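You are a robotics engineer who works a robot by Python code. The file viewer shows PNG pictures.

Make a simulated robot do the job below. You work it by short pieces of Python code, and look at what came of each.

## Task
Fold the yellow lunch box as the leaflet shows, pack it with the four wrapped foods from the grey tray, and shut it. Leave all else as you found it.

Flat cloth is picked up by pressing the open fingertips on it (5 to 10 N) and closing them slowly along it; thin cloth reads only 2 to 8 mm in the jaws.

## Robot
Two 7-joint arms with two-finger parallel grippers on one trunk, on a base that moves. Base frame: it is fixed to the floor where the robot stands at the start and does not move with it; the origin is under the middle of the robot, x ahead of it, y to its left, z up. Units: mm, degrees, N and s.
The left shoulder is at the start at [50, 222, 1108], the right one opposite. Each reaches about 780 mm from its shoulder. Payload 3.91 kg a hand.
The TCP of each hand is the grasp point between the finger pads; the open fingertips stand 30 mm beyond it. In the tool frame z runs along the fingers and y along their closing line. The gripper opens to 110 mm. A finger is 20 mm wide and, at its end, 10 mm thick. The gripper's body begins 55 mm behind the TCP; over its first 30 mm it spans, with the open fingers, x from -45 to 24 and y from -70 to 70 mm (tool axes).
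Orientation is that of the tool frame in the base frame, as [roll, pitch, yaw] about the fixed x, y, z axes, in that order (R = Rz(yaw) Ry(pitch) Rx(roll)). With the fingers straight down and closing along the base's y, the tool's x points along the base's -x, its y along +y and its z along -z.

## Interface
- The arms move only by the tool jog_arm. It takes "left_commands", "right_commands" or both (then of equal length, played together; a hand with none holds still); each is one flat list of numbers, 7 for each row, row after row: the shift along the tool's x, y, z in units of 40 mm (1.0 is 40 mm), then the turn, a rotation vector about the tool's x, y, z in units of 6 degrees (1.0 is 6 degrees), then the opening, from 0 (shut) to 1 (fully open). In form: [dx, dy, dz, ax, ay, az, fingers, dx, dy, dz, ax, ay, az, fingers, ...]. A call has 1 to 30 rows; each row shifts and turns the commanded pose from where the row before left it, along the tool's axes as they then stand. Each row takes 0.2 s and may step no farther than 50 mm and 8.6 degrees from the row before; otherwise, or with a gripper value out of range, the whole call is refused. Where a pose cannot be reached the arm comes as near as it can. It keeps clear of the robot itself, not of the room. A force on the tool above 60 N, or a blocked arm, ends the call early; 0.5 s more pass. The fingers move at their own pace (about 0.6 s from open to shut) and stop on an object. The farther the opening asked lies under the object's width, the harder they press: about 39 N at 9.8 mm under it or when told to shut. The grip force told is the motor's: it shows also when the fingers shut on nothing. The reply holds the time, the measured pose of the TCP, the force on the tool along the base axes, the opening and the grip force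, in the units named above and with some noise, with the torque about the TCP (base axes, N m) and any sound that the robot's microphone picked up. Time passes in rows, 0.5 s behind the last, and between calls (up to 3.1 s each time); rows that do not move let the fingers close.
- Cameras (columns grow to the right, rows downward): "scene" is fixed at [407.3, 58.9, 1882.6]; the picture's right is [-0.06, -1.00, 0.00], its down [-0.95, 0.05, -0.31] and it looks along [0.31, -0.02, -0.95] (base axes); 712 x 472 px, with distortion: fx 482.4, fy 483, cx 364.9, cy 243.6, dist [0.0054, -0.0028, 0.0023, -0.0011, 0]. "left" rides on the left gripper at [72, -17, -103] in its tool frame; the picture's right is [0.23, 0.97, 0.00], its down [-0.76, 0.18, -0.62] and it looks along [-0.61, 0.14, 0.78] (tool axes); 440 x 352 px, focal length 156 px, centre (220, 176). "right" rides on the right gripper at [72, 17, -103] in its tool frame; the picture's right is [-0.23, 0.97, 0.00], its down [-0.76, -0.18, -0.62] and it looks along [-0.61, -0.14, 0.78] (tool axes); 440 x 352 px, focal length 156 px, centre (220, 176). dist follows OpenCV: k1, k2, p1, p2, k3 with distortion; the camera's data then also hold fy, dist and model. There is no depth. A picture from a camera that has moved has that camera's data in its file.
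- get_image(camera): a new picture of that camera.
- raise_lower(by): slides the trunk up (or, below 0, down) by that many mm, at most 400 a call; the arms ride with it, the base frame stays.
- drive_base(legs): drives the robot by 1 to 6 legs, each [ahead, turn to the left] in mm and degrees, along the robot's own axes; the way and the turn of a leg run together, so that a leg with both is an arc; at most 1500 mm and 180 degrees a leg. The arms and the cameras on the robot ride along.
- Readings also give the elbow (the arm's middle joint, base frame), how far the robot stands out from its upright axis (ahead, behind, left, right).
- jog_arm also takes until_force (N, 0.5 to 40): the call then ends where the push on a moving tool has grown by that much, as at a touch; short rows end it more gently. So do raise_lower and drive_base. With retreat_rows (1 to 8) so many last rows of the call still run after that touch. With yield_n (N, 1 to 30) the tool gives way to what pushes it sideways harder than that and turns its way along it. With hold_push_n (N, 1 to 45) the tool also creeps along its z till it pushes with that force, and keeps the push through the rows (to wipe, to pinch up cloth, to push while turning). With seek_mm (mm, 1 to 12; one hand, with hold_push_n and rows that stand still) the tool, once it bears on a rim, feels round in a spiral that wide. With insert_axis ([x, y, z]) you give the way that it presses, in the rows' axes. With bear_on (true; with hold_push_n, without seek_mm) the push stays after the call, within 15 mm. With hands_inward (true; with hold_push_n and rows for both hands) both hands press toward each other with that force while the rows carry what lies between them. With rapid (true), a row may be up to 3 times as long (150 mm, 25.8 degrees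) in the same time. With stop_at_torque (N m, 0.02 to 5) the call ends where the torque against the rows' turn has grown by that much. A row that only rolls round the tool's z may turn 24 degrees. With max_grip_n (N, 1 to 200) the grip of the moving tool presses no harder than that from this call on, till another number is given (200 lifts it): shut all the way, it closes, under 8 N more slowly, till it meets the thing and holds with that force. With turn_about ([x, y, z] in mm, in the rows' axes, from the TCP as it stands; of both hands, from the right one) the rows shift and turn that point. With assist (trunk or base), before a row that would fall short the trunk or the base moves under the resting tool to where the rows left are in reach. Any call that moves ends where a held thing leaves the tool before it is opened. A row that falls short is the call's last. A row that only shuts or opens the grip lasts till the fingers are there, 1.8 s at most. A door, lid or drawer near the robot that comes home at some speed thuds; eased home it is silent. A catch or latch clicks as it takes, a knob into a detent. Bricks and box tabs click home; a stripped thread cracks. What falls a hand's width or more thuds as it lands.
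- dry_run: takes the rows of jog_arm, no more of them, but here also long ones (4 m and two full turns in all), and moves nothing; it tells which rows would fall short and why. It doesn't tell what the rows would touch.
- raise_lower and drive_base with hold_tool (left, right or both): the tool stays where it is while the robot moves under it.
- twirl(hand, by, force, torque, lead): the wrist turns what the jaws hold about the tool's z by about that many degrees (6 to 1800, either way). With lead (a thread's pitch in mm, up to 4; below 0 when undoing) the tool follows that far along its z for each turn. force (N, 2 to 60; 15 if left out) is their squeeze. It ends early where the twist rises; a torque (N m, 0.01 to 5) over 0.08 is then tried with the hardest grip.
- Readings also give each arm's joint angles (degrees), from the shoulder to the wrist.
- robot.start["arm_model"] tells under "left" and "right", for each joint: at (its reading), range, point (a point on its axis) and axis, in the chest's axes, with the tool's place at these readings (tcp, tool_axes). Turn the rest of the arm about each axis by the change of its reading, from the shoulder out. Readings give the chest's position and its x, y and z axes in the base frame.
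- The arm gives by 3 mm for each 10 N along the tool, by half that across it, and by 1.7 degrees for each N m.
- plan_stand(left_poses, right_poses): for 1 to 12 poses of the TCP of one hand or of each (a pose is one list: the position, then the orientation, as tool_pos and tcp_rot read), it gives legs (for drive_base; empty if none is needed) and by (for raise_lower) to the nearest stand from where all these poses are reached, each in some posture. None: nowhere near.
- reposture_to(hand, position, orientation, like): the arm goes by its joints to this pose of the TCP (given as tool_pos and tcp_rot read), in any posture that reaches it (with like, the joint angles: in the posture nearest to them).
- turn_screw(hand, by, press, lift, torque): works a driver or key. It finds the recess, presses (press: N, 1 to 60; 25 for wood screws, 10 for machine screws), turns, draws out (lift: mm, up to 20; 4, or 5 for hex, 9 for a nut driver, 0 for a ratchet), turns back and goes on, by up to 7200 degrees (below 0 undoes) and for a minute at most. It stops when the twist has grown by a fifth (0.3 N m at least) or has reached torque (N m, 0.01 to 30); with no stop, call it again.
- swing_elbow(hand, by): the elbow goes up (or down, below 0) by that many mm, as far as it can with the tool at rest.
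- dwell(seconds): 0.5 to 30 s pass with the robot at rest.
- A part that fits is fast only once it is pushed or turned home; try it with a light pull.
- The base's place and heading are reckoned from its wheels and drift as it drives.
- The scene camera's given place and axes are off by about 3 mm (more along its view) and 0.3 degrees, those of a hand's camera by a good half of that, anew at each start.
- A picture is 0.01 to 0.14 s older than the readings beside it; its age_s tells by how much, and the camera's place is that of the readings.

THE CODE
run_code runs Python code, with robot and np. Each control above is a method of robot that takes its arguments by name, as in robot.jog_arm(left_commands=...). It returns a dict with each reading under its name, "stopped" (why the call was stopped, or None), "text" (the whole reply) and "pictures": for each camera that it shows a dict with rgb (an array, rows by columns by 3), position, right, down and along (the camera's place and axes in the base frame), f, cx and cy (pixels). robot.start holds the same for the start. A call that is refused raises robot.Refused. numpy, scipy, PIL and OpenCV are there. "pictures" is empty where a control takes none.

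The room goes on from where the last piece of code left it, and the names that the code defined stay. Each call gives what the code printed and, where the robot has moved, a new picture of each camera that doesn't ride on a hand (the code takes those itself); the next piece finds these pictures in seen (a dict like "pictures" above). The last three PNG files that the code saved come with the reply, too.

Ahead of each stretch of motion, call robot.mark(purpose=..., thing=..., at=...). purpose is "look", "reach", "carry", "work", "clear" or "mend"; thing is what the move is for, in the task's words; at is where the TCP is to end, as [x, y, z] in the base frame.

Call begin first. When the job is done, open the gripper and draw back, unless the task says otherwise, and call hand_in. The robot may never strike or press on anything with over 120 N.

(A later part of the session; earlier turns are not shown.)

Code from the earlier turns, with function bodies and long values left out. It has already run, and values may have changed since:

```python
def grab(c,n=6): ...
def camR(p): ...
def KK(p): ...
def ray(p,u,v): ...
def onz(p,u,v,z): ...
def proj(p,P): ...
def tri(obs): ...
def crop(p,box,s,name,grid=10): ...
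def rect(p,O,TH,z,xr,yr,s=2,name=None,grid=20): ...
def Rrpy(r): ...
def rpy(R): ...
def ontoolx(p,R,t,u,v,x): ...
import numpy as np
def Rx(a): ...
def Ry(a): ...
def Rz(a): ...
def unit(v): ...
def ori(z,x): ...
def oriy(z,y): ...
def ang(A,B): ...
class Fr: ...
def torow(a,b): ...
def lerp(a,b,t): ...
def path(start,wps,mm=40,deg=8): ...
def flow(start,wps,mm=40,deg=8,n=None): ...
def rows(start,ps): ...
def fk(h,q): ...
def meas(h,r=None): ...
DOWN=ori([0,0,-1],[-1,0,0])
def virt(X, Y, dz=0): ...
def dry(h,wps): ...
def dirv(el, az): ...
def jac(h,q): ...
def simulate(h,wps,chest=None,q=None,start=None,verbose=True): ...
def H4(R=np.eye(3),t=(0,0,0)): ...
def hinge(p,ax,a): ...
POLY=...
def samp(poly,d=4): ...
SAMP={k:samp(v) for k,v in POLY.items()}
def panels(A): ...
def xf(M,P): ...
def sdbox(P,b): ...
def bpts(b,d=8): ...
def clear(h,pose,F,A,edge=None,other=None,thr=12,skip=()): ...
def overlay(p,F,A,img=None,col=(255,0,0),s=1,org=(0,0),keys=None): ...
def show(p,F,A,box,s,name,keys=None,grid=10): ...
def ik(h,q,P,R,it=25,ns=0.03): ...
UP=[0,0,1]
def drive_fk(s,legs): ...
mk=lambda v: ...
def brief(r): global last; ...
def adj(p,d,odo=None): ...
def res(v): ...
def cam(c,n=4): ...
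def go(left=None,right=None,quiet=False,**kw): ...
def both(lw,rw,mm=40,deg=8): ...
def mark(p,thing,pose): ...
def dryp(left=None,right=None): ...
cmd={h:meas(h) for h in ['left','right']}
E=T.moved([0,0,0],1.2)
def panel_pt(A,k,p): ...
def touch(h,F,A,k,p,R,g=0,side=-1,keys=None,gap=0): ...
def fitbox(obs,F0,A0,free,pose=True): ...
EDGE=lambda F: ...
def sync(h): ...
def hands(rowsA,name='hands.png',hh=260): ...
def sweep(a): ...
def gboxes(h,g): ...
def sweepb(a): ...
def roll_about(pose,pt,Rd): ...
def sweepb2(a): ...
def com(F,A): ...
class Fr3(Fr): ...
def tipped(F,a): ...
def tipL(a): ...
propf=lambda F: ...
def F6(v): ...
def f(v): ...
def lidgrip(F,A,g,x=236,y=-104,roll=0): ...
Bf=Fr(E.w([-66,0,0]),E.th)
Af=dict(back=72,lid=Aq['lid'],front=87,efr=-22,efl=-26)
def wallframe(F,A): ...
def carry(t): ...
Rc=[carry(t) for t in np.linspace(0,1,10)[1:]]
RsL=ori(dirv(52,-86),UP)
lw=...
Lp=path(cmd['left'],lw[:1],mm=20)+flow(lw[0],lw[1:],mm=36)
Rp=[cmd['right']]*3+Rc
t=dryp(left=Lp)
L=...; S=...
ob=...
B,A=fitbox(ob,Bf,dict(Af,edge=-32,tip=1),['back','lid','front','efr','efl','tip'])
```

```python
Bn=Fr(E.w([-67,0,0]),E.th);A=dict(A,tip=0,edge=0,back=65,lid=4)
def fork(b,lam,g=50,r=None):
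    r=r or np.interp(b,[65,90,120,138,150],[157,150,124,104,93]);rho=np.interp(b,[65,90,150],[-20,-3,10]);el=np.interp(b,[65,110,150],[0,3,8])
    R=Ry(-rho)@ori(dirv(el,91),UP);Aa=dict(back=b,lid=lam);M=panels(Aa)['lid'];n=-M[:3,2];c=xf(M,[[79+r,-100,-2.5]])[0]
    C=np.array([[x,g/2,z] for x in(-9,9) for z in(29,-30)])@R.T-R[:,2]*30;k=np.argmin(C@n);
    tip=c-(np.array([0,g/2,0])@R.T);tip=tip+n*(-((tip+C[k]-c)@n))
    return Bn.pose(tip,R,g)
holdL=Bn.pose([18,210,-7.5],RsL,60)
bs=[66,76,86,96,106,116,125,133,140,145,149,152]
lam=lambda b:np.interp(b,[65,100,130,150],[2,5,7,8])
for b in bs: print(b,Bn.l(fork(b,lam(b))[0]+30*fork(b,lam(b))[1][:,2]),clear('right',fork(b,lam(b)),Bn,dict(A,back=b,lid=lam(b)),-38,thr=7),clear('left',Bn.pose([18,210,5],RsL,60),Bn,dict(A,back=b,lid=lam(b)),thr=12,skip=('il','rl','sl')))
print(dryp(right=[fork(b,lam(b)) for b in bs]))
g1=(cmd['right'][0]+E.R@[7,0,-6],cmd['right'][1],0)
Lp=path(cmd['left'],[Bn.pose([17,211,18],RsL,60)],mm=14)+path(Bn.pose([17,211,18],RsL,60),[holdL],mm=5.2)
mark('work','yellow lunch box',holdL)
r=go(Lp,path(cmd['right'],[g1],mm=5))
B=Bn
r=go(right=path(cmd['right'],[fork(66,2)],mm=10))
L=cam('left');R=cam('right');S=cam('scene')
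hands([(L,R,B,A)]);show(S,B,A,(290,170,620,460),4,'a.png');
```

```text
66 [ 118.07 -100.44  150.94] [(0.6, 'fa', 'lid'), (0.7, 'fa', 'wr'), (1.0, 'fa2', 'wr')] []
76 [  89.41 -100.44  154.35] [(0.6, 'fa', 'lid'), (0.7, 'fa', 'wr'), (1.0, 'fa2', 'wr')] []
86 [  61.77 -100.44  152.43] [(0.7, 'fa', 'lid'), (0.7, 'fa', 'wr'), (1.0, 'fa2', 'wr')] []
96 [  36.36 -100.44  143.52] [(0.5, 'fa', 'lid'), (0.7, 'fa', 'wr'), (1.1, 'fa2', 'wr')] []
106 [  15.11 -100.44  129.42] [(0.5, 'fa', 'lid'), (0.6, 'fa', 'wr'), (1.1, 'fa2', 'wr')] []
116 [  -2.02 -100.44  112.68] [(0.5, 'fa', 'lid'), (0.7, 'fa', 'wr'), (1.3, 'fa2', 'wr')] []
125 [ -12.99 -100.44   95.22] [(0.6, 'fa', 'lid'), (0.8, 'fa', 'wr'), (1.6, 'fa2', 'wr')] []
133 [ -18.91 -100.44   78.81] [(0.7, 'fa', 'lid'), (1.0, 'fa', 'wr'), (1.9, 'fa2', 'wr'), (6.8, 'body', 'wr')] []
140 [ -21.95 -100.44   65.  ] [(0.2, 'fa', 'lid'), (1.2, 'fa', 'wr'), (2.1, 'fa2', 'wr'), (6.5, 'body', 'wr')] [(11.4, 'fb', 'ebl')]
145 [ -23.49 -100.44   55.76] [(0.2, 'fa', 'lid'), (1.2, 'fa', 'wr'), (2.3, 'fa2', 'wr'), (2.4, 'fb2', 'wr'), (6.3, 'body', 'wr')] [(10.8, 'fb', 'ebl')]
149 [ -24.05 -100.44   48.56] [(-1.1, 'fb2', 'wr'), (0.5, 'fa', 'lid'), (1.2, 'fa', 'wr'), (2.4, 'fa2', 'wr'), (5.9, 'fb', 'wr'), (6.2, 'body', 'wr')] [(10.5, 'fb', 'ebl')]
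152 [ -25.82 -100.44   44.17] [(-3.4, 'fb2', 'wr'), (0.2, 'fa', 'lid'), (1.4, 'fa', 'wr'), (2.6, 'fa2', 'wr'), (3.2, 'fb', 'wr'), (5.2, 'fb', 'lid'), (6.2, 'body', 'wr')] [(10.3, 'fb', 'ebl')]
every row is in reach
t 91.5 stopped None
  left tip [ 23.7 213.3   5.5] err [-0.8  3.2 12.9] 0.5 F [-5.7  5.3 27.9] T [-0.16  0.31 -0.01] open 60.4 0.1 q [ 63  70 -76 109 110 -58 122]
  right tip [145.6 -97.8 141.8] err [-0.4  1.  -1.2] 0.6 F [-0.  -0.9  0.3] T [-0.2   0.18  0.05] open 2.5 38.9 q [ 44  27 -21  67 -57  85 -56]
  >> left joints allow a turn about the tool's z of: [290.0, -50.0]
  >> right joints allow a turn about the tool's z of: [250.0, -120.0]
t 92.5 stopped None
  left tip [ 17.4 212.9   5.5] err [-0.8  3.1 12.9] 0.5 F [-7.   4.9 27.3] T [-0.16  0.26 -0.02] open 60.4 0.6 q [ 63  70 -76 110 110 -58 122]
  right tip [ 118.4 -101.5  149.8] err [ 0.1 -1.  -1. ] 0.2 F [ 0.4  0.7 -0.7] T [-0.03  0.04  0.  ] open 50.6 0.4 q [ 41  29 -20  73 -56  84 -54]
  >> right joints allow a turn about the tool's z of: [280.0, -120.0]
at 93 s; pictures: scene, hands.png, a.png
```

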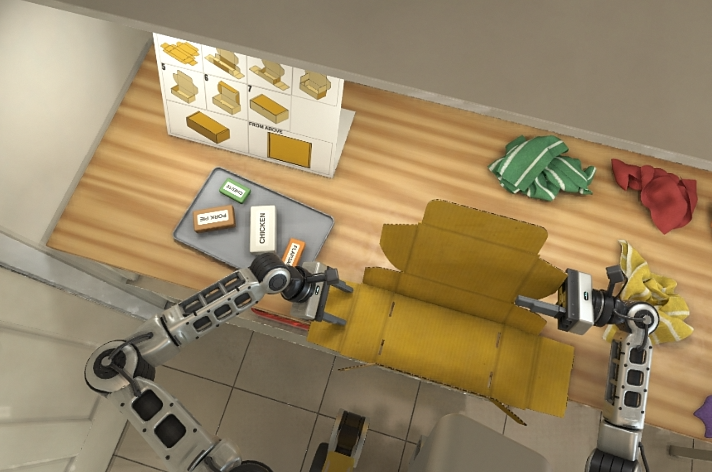

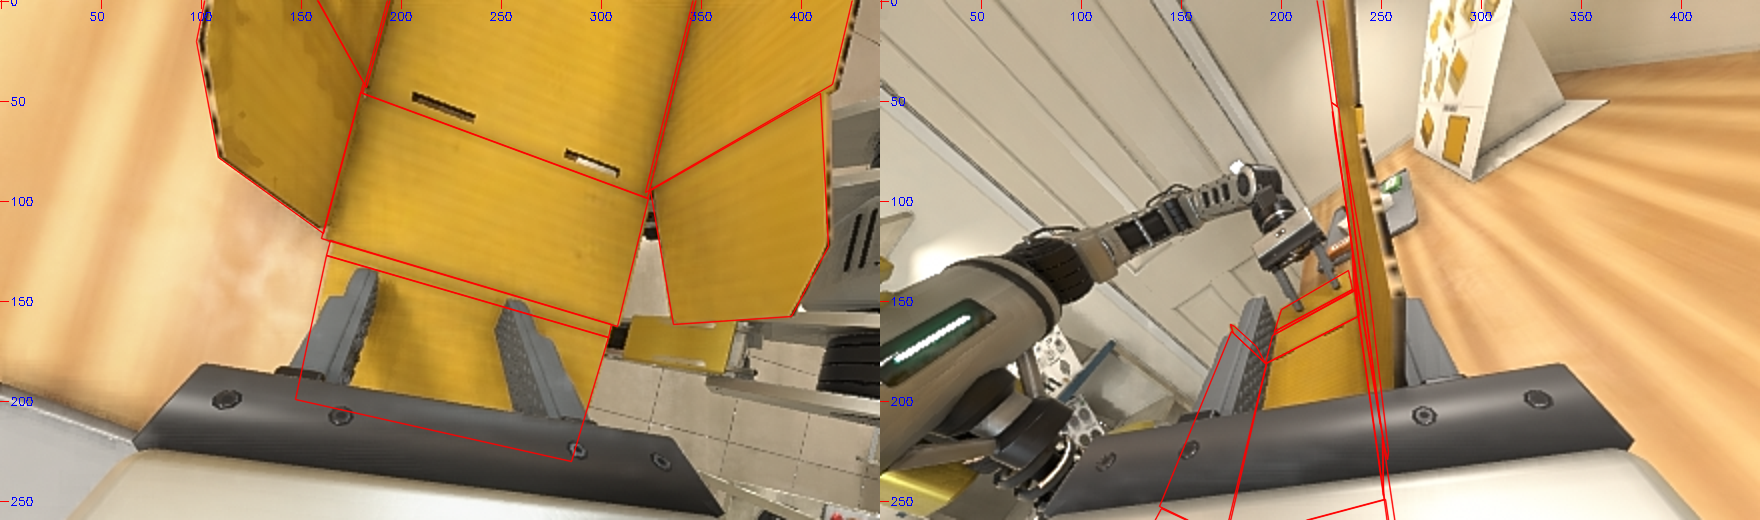

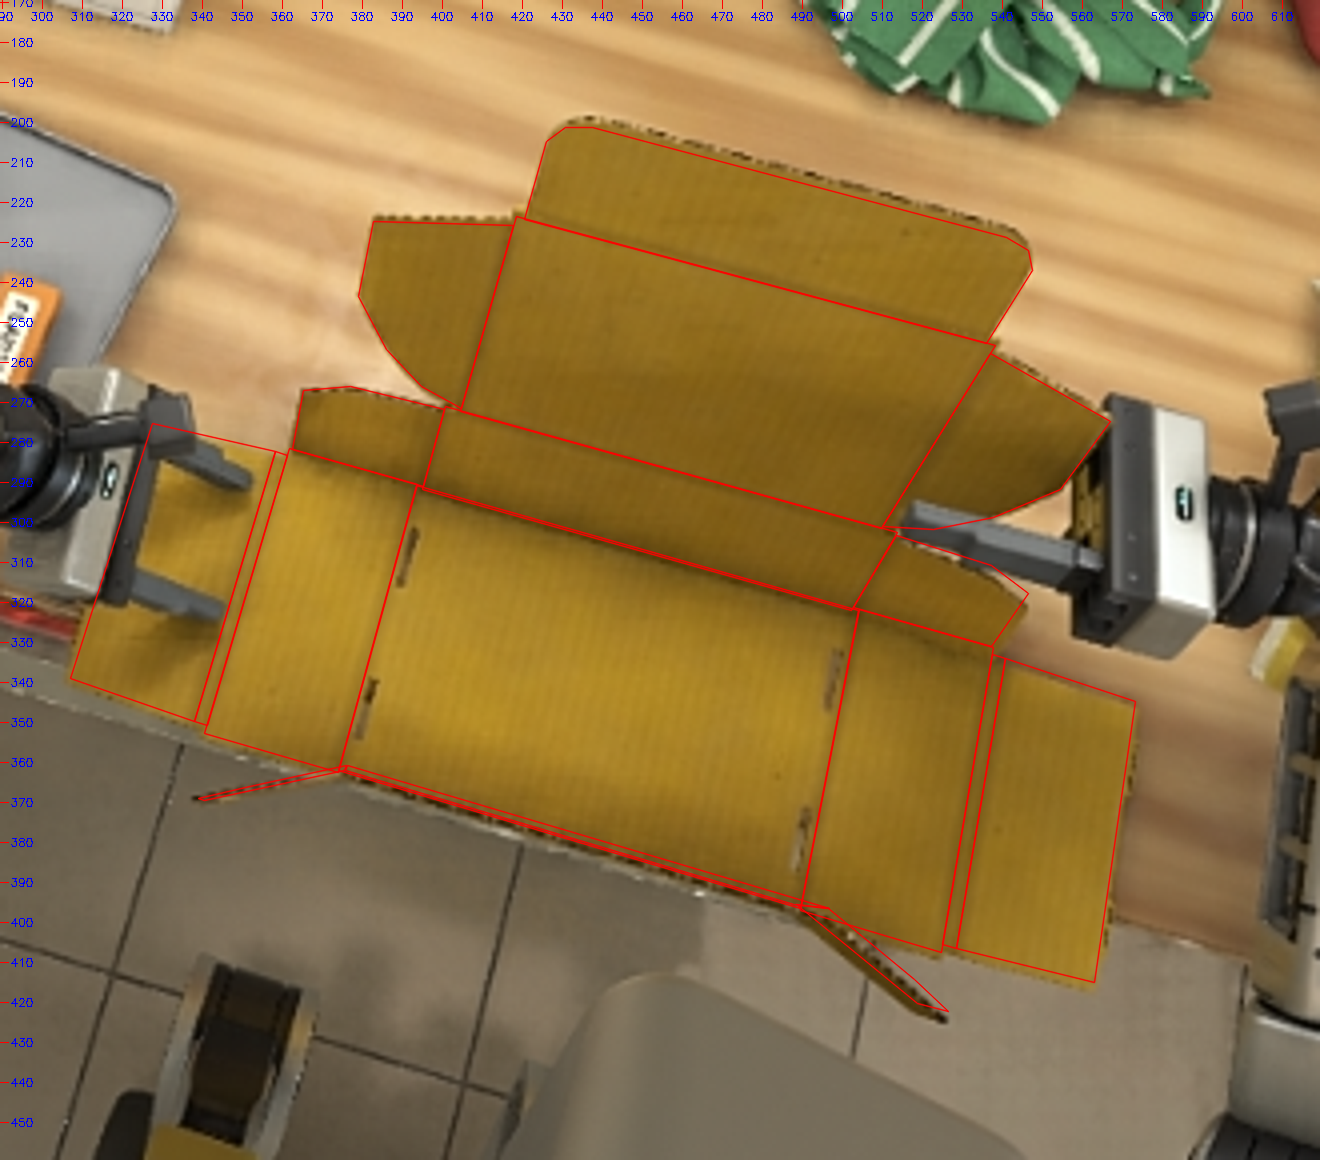

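```python
B=Bn=Bn.moved([-1,0,0],-.1)
def fork(b,lam,g=50,r=None):
    r=r or np.interp(b,[65,90,120,138,150],[157,150,124,104,94]);rho=np.interp(b,[65,90,150],[-20,-3,14]);el=np.interp(b,[65,110,150],[0,3,7])
    R=Ry(-rho)@ori(dirv(el,91),UP);Aa=dict(back=b,lid=lam);M=panels(Aa)['lid'];n=-M[:3,2];c=xf(M,[[79+r,-101,-2.0]])[0]
    C=np.array([[x,g/2,z] for x in(-9,9) for z in(29,-30)])@R.T-R[:,2]*30;k=np.argmin(C@n);
    tip=c-(np.array([0,g/2,0])@R.T);tip=tip+n*(-((tip+C[k]-c)@n))
    return Bn.pose(tip,R,g)
print(clear('right',fork(152,8),Bn,dict(A,back=152,lid=8),-38,thr=15))
hl=(cmd['left'][0]+B.R@[-1.5,2,0],cmd['left'][1],cmd['left'][2])
mark('work','back wall of the lunch box',fork(152,8))
r=go([hl],[fork(b,lam(b)) for b in (74,83,92,101,110,118,125,131,136)])
A.update(back=136,lid=7);L=cam('left');R=cam('right');S=cam('scene')
hands([(L,R,B,A)]);show(S,B,A,(290,230,620,470),4,'a.png');
```

```text
[(-0.1, 'fa', 'lid'), (0.6, 'fa', 'wr'), (1.3, 'fb2', 'wr'), (1.5, 'fa2', 'wr'), (4.3, 'lump', 'sr'), (4.8, 'lump', 'rr'), (5.7, 'lump', 'ir'), (6.2, 'wrist', 'ir'), (6.3, 'lump', 'table'), (6.7, 'body', 'efr'), (7.6, 'body', 'wr'), (7.9, 'fb', 'wr'), (9.7, 'fb', 'lid'), (9.9, 'fa', 'back'), (12.4, 'fa2', 'ebr'), (13.4, 'fa', 'ebr'), (13.6, 'body', 'ebr'), (13.6, 'wrist', 'table'), (14.4, 'body', 'sr'), (14.6, 'fa2', 'back')]
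t 94.8 stopped None
  left tip [ 17.9 213.    5.5] err [ 0.6  1.3 12.8] 0.8 F [-2.4  1.8 27.8] T [-0.29  0.32 -0.06] open 60.4 0.5 q [ 63  70 -76 109 110 -58 122]
  right tip [ -20.7 -100.5   71.1] err [-0.1  0.9  0.1] 0.6 F [0.6 0.3 4.8] T [ 0.12 -0.12 -0.01] open 50.6 0.7 q [  6  36  -6 106 -61  78 -83]
  >> left joints allow a turn about the tool's z of: [290.0, -50.0]
  >> right joints allow a turn about the tool's z of: [290.0, -90.0]
at 95 s; pictures: scene, hands.png, a.png
```

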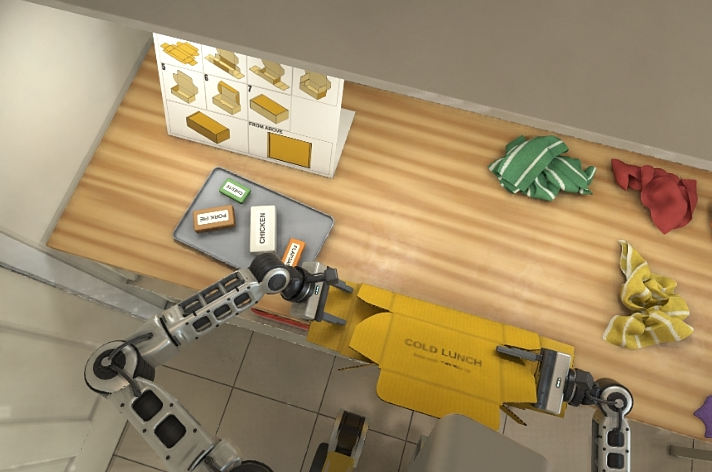

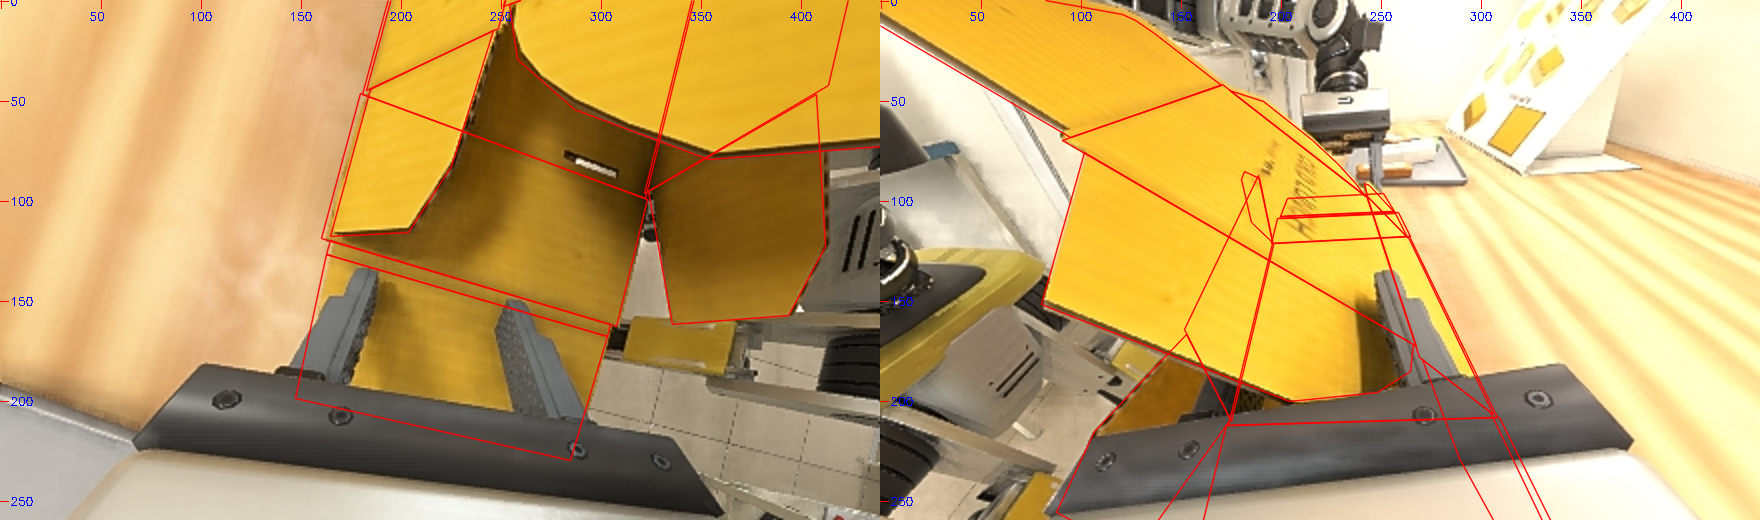

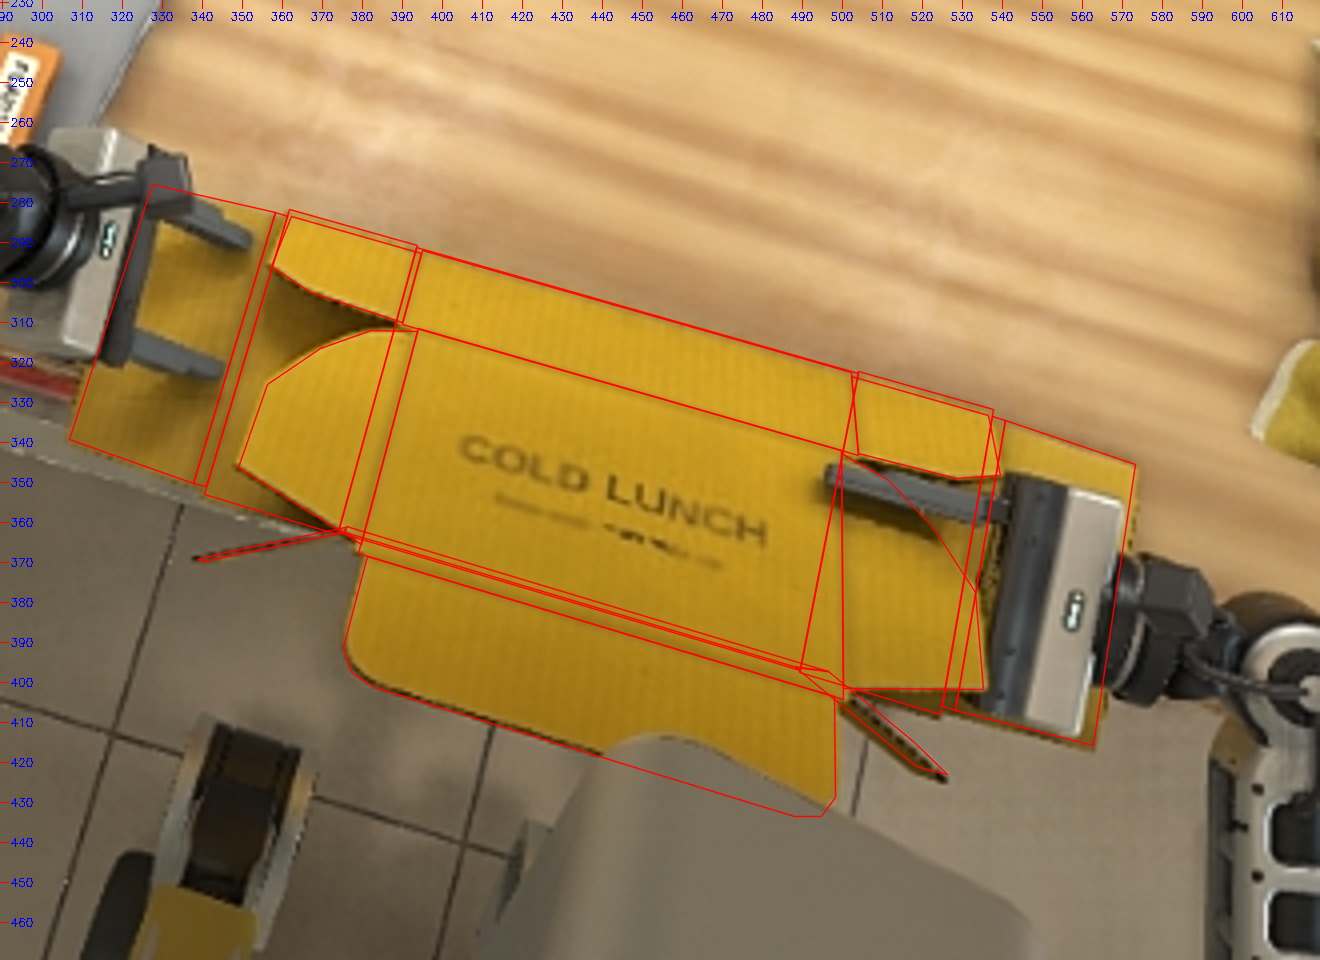

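```python
def fork2(b,l):
    p=fork(b,l);return roll_about(p,[-9,25,29],Rx(-np.interp(b,[136,150],[0,3])))
print(clear('right',fork2(152,8),Bn,dict(A,back=152,lid=8),-38,thr=12))
r=go(right=[fork2(b,lam(b)) for b in (141,145,149,152)]+[fork2(152,8)])
La=cam('left');Ra=cam('right')
r1=robot.dwell(seconds=4);print(B.R.T@np.array(r1['right_force']))
hands([(La,Ra,B,dict(A,back=150,lid=9))])
```

```text
[(-1.7, 'fb2', 'wr'), (-0.1, 'fa', 'lid'), (0.9, 'fa', 'wr'), (2.8, 'fa2', 'wr'), (6.3, 'body', 'wr'), (6.6, 'fb', 'wr'), (7.4, 'body', 'efr'), (9.1, 'fb', 'lid'), (9.1, 'lump', 'sr'), (9.3, 'lump', 'rr'), (9.8, 'fa', 'back'), (10.5, 'lump', 'ir'), (11.0, 'lump', 'table')]
t 96.1 stopped None
  left tip [ 18.  213.1   5.6] err [ 0.6  1.4 12.9] 0.9 F [ 1.6  1.2 26.3] T [-0.29  0.39 -0.07] open 60.4 0.7 q [ 63  70 -76 109 110 -58 122]
  right tip [ -30.7 -100.3   54.7] err [-3.9  0.8 11.6] 3.1 F [-4.1  0.9 26.9] T [ 0.76 -0.7   0.14] open 50.8 1.5 q [  4  36  -6 107 -64  78 -90]
  >> right joints allow a turn about the tool's z of: [290.0, -90.0]
[-3.77  0.45 15.1 ]
at 103 s; pictures: scene, hands.png
```

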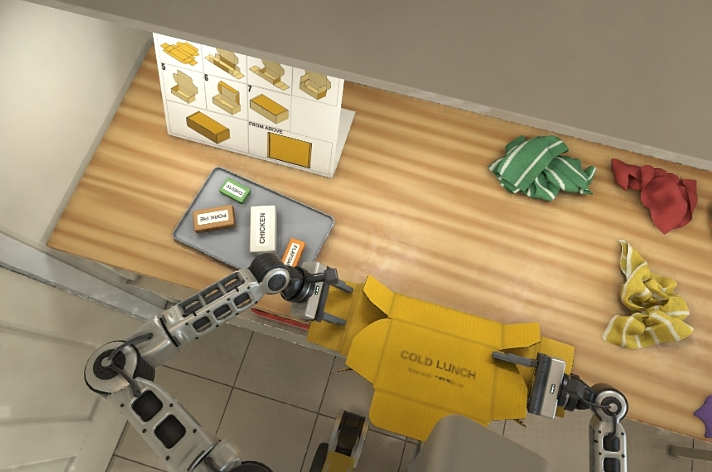

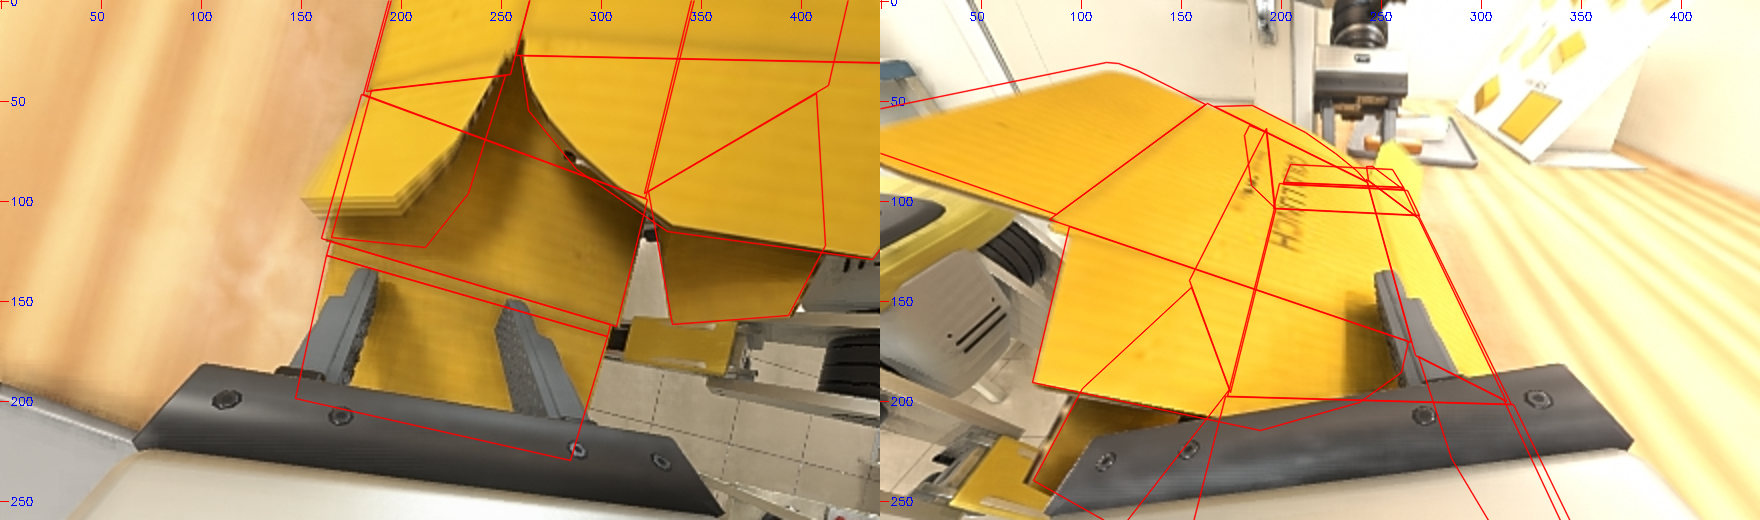

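```python
La=cam('left');Ra=cam('right');Sa=cam('scene')
r=go(right=[fork(b,l) for b,l in ((143,8),(134,5),(123,4),(111,2),(99,1),(88,0),(78,0),(70,0))]+[fork(70,0)])
L=cam('left');R=cam('right');S=cam('scene');A.update(back=75,lid=0)
crop(La,(110,0,440,200),4,'b.png');crop(L,(60,0,440,200),4,'c.png');show(S,B,A,(290,170,620,460),4,'a.png');
```

```text
t 105.2 stopped None
  left tip [ 18.  213.    5.5] err [ 0.6  1.3 12.8] 0.8 F [-2.   1.6 27.8] T [-0.29  0.35 -0.01] open 60.4 0.1 q [ 63  71 -76 110 110 -58 122]
  right tip [ 109.2 -100.9  149.2] err [-0.4  0.5 -2.6] 0.3 F [-0.7 -1.3 -0.4] T [ 0.   -0.04 -0.02] open 50.6 0.0 q [ 39  30 -19  77 -55  83 -55]
  >> right joints allow a turn about the tool's z of: [280.0, -120.0]
at 105 s; pictures: scene, b.png, c.png, a.png
```

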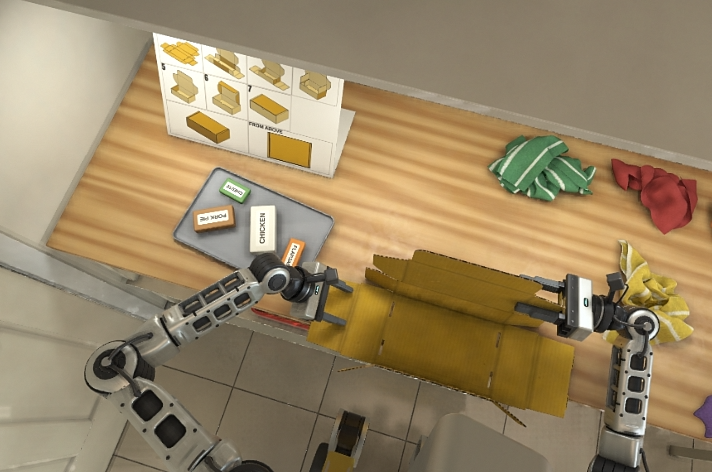

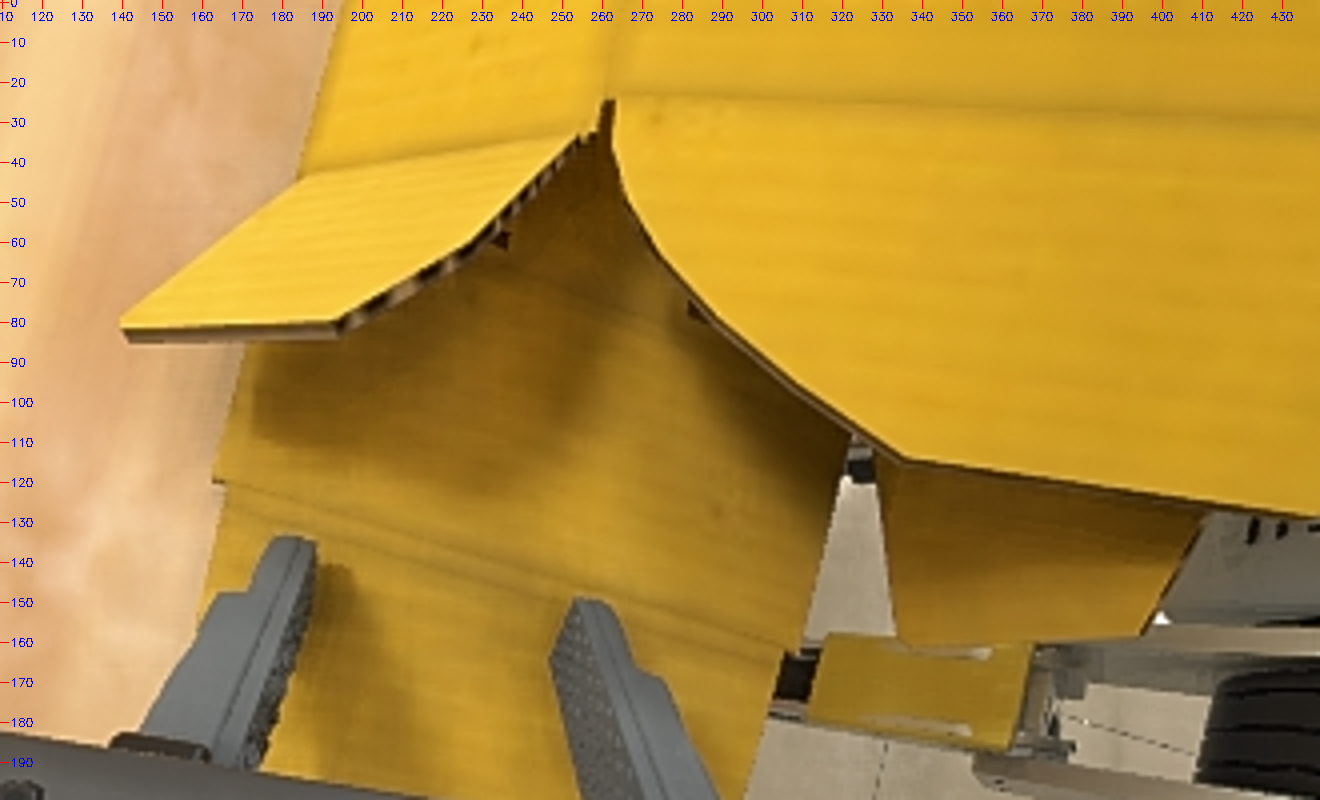

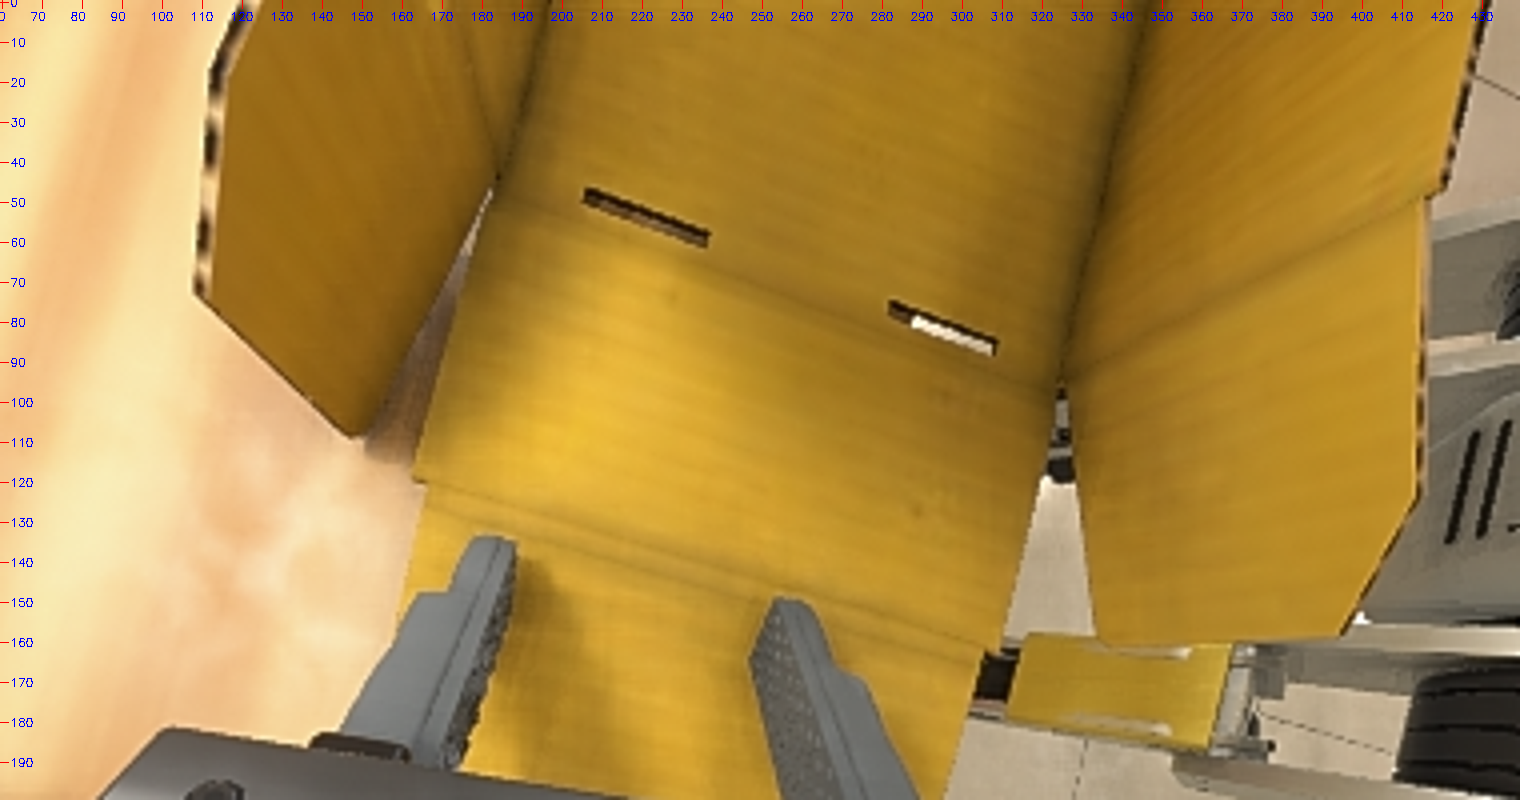

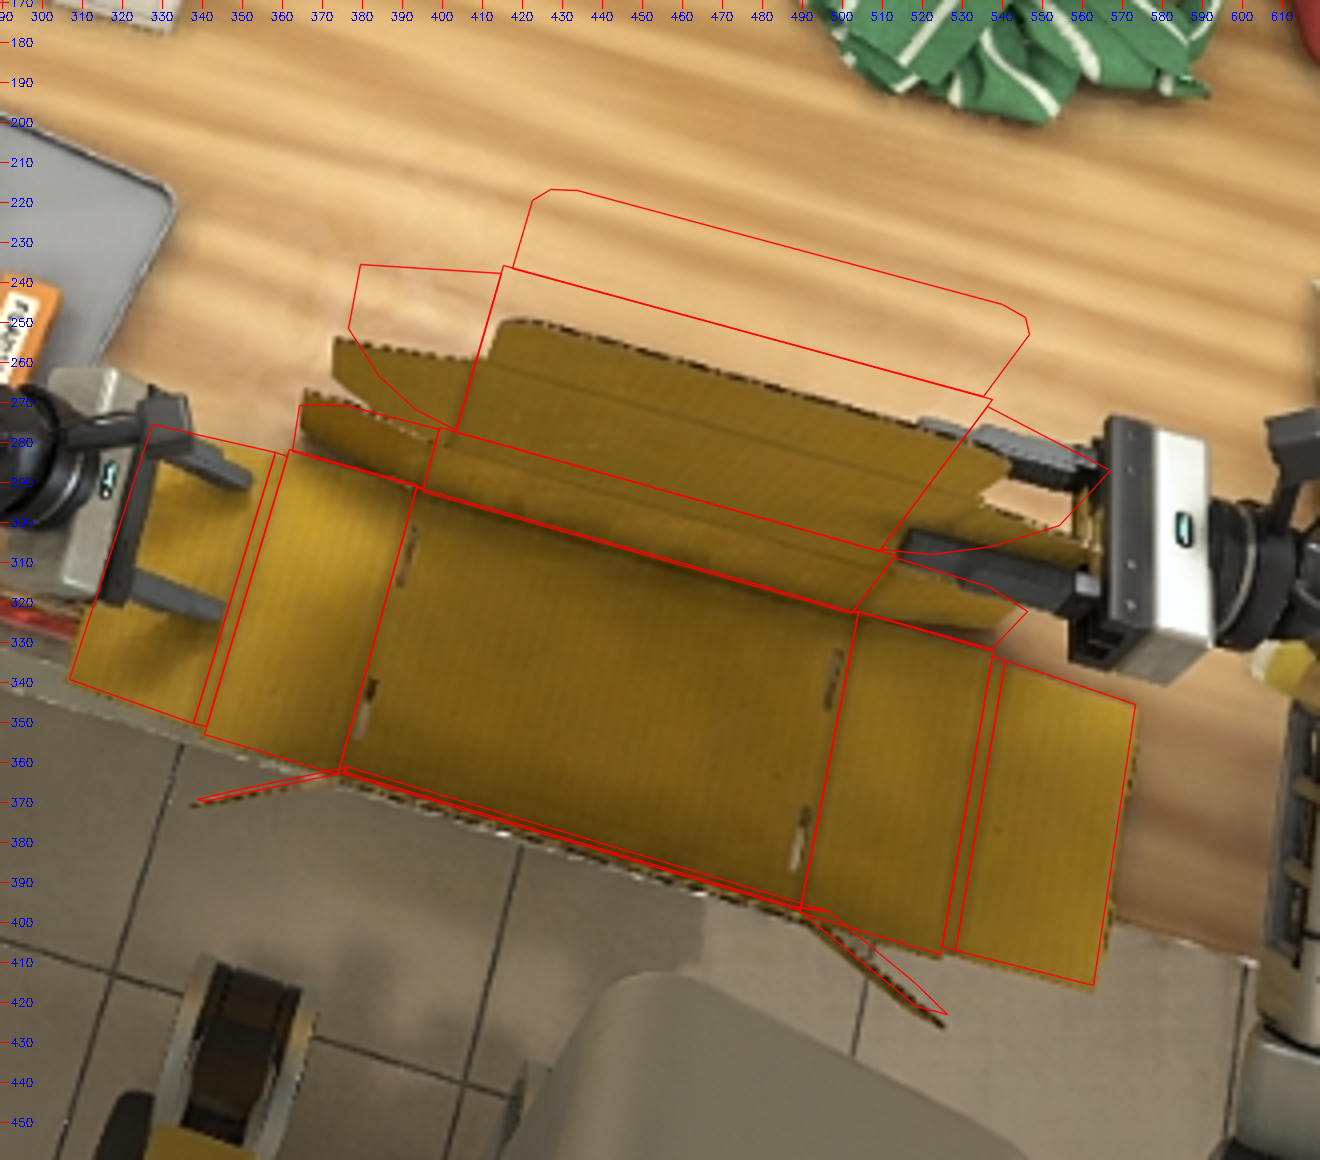

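```python
ob=[(S,'base',(72.5,-273),(573.5,345.8)),(S,'base',(-72.5,-273),(562.8,416.8)),(S,'base',(42.3,-116.5),(497.8,339.5)),(S,'base',(-42.3,-116.5),(489.3,379.3)),(S,'base',(42.3,116.5),(391.3,308.5)),(S,'base',(-42.3,116.5),(380.8,346.5)),
(L,'base',(42.3,116.5),(221.3,53.7)),(L,'base',(-42.3,116.5),(295.2,81.3)),(L,'base',(80,196),(163,119.5)),(L,'base',(-80,196),(309.5,162.5)),
(S,'lid',(306,111),(408.5,258.5)),(S,'lid',(306,-111),(534.5,295.5)),(S,'lid',(277,175),(373,254)),(S,'ebl',(133,194),(365.3,267)),(S,'ebr',(133,-194),(546.5,320.5)),(S,'ebr',(82,-194),(539,326.5)),(L,'ebl',(133,194),(110.5,74)),(L,'ebl',(146,170),(114.5,16)),(L,'ebl',(82,194),(148,108.5)),
(L,'front',(-152,119.5),(420,47)),(S,'efr',(-133,-194),(525.3,426)),(S,'efl',(-133,194),(337.5,370.7)),(L,'efl',(-133,194),(395,158))]
B,A=fitbox(ob,B,dict(A,back=85,lid=2,ebl=-10,ebr=-10),['back','lid','front','efr','efl','ebl','ebr']);print(E.l(B.o),B.th-E.th,EDGE(B),A)
_=fitbox([(La,'back',(151,119.5),(258.5,32)),(La,'ebl',(133,194),(194,81)),(La,'ebl',(82,194),(141,82)),(La,'lid',(220,175),(336,115))],B,dict(back=148,ebl=-30,lid=8),['back','ebl','lid'],pose=False)
show(R,B,A,(0,0,440,260),3,'b.png');show(S,B,A,(290,220,620,460),4,'a.png');
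```

```text
fit [ -1.9  -0.5  -0.1  82.6   6.2  84.  -23.6 -27.5 -12.9 -11. ] res [ 0.   1.1  0.1  0.3  0.1  0.1  0.6  0.1  1.   0.4  0.9  0.6 -0.6  0.3  0.6  1.1 -0.9 -1.  -0.6  0.3  1.   0.9  0.2 -1.   1.   0.8  1.1  0.8  0.1 -0.4 -1.4
  0.5 -0.5 -0.8  0.2  1.9 -0.8  1.5  0.4 -1.5  0.3  0.2  0.9  0.9 -0.4  0.9]
[-69.85  -0.49   0.  ] -0.22710832991477048 -34.94612169348093 {'back': 82.6, 'lid': 6.2, 'front': 84.0, 'efr': -23.6, 'efl': -27.5, 'edge': 0, 'tip': 0, 'ebl': -12.9, 'ebr': -11.0}
fit [  0.    0.    0.  148.6 -29.3  10.8] res [-1.9  3.  -1.6  1.5 -4.5  1.6 -0.2 -0.2]
at 105 s; pictures: b.png, a.png
```

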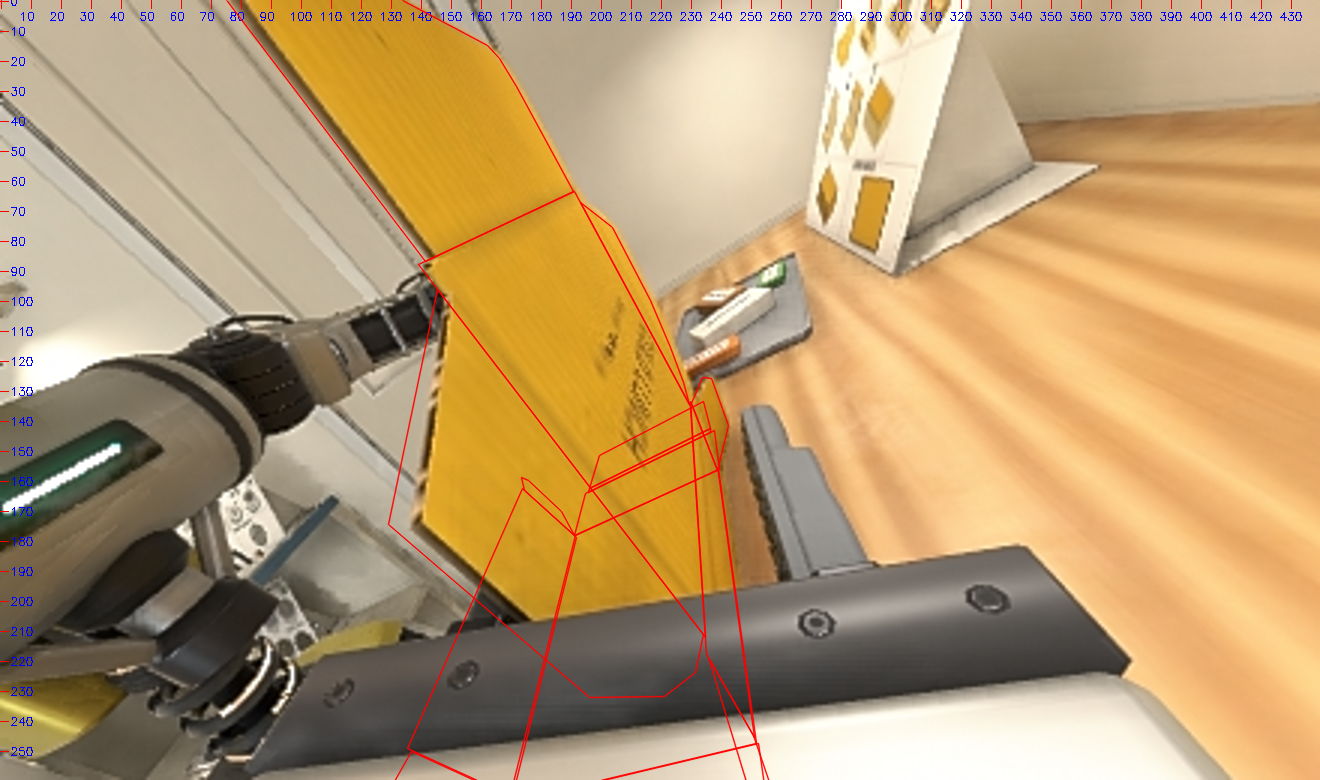

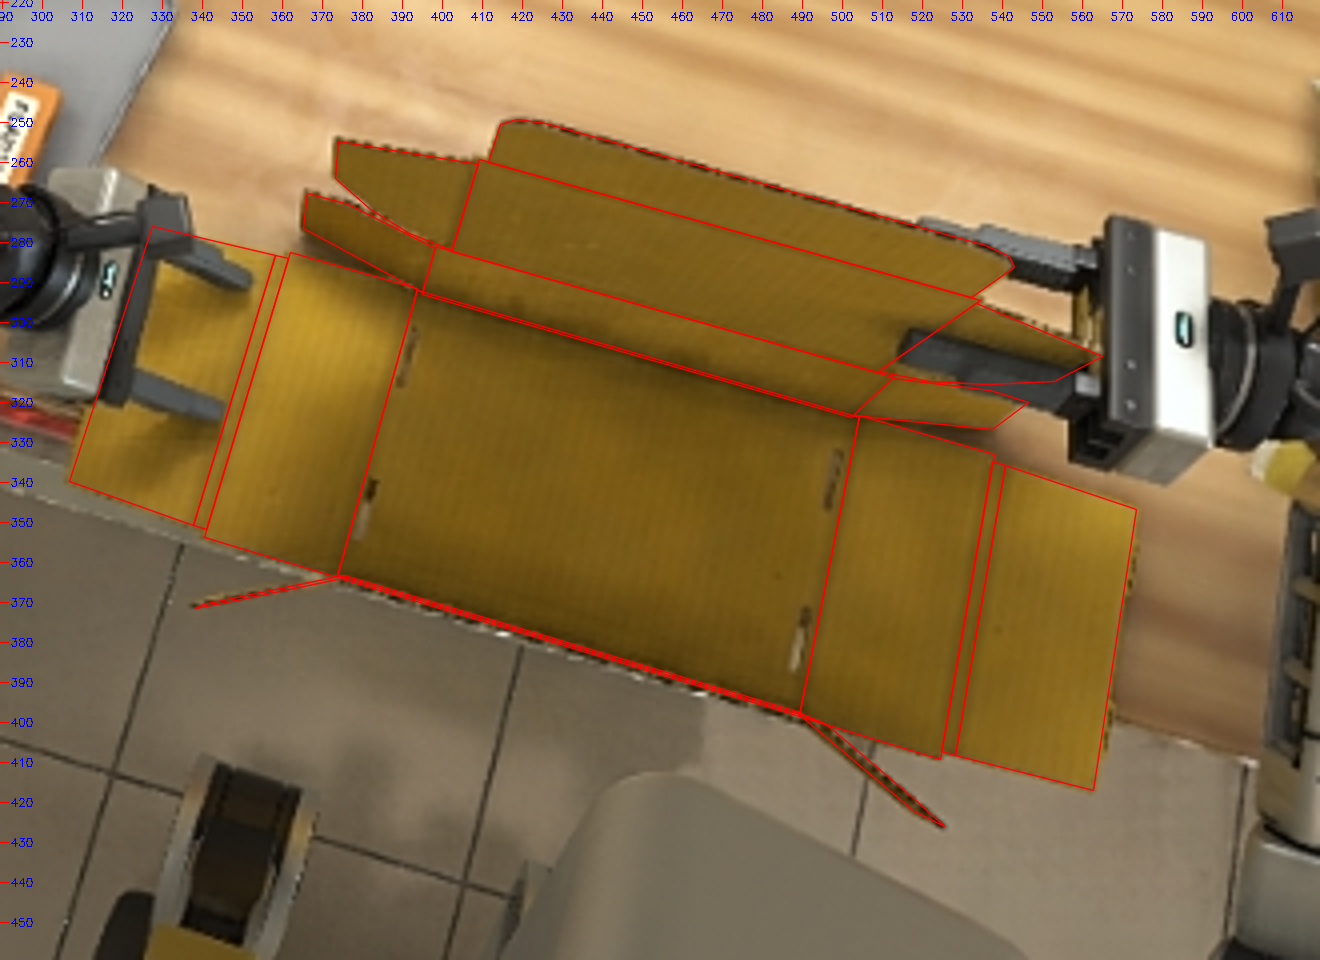

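```python
def fingerbox(sg):  # finger with its pad at y=0, on side sg; origin at the tip of the pad
    y=lambda t:(0,t) if sg>0 else (-t,0)
    return [((-9.5,y(9)[0],-28),(9.5,y(9)[1],-.5)),((-11,y(14)[0],-85),(11,y(14)[1],-28))]
def fdist(P,pad,R,sg): 
    Q=(P-pad)@R;return min(sdbox(Q,b).min() for b in fingerbox(sg))-1.3
FINE={k:samp(v,2) for k,v in POLY.items()}
def hem(F,A,k,pt,R,sg,back=None,gap=1.,gmin=0,side=-1,off=0):
    """finger sg touches panel k at pt; the other finger stands just outside the panels 'back'"""
    M=panels(A);n=M[k][:3,2]*side;c=xf(M[k],[[pt[0],pt[1],-1]])[0]-R[:,1]*sg*4.5;P=xf(M[k],FINE[k]);P=P[np.linalg.norm(P-c,axis=1)<100]
    for d in np.arange(45,-10,-.5):
        if fdist(P,c+n*d,R,sg)<=off: break
    pad=c+n*d;g=gmin
    if back:
        P=np.vstack([xf(M[j],SAMP[j]) for j in back]);y=((P-pad)@R)
        m=(np.abs(y[:,0])<14)&(y[:,2]>-85)&(y[:,2]<25)
        if m.any(): g=max(gmin,(-sg*y[m,1]).max()+1.3+gap)
    g=min(g,110);return F.pose(pad-R[:,1]*sg*g/2,R,g)
def earpose(F,A,which,e,s=55,r=31,off=0,gmin=0):
    sd=1 if which[2]=='l' else -1;fb=which[1]=='b';wall='back' if fb else 'front';sx=1 if fb else -1
    az=np.interp(e,[-25,0,60,130],[102,98,88,79] if fb else [72,78,88,96]);el=16
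    R=ori(dirv(el,-sd*az),UP);sg=-int(np.sign(R[0,1]))*sx
    Aa=dict(A);Aa[which]=e
    p=hem(F,Aa,which,(sx*(79+r),sd*(119.5+s)),R,sg,None,off=off)
    # the backing finger stays outside the wall's corner
    pad=F.l(p[0]+30*p[1][:,2]);c=panel_pt(dict(Aa,**{wall:86}),wall,(sx*(79+r+12),sd*119.5,-2.5));c2=c+[0,-sd*55,0]
    g=max(gmin,-sg*((c-pad)@R[:,1])+1.5,(-sg*((c2-pad)@R[:,1])+1.5) if e>100 else 0)
    return F.pose(pad-R[:,1]*sg*g/2,R,g),Aa
for w,es in (('ebr',[-11,10,35,60,85,105,125,142,156]),('efr',[-24,0,25,50,75,100,122,142,156])):
    for e in es:
        p,Aa=earpose(B,A,w,e);print(w,e,B.l(p[0]+30*p[1][:,2]),round(p[2]*110),clear('right',p,B,Aa,-35,thr=7,skip=(w,)))
```

```text
ebr -11 [ 105.62 -171.2    27.38] 0 []
ebr 10 [  87.93 -174.04   30.08] 6 []
ebr 35 [  74.14 -167.63   33.12] 25 []
ebr 60 [  63.4  -152.63   35.52] 41 []
ebr 85 [  58.62 -130.98   36.75] 50 []
ebr 105 [  59.66 -112.78   36.7 ] 52 [(-1.2, 'fa', 'back')]
ebr 125 [ 64.45 -96.42  35.84] 49 [(-1.5, 'fa', 'back'), (4.1, 'fa2', 'back')]
ebr 142 [ 70.76 -83.76  34.56] 42 [(-2.0, 'fa2', 'back'), (-0.1, 'fa', 'back'), (1.0, 'cam', 'wr')]
ebr 156 [ 76.85 -75.29  33.21] 33 [(-6.0, 'cam', 'wr'), (-2.2, 'fa2', 'back'), (2.0, 'fa', 'back')]
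efr -24 [-116.95 -164.71   26.63] 0 []
efr 0 [ -94.74 -173.22   29.15] 3 []
efr 25 [ -80.59 -169.95   31.64] 23 []
efr 50 [ -68.02 -157.92   33.83] 39 []
efr 75 [ -60.01 -137.45   35.28] 50 []
efr 100 [ -58.71 -114.79   35.56] 53 [(0.0, 'fb', 'front')]
efr 122 [-62.4  -96.74  34.95] 49 [(-0.4, 'fb', 'front'), (2.3, 'fb2', 'front')]
efr 142 [-68.94 -81.79  33.78] 40 [(-0.8, 'fb2', 'front'), (1.1, 'fb', 'front')]
efr 156 [-74.81 -73.32  32.65] 30 [(-1.0, 'fb2', 'front'), (2.0, 'fb', 'front')]
at 105 s; pictures: none, as the robot has not moved
```

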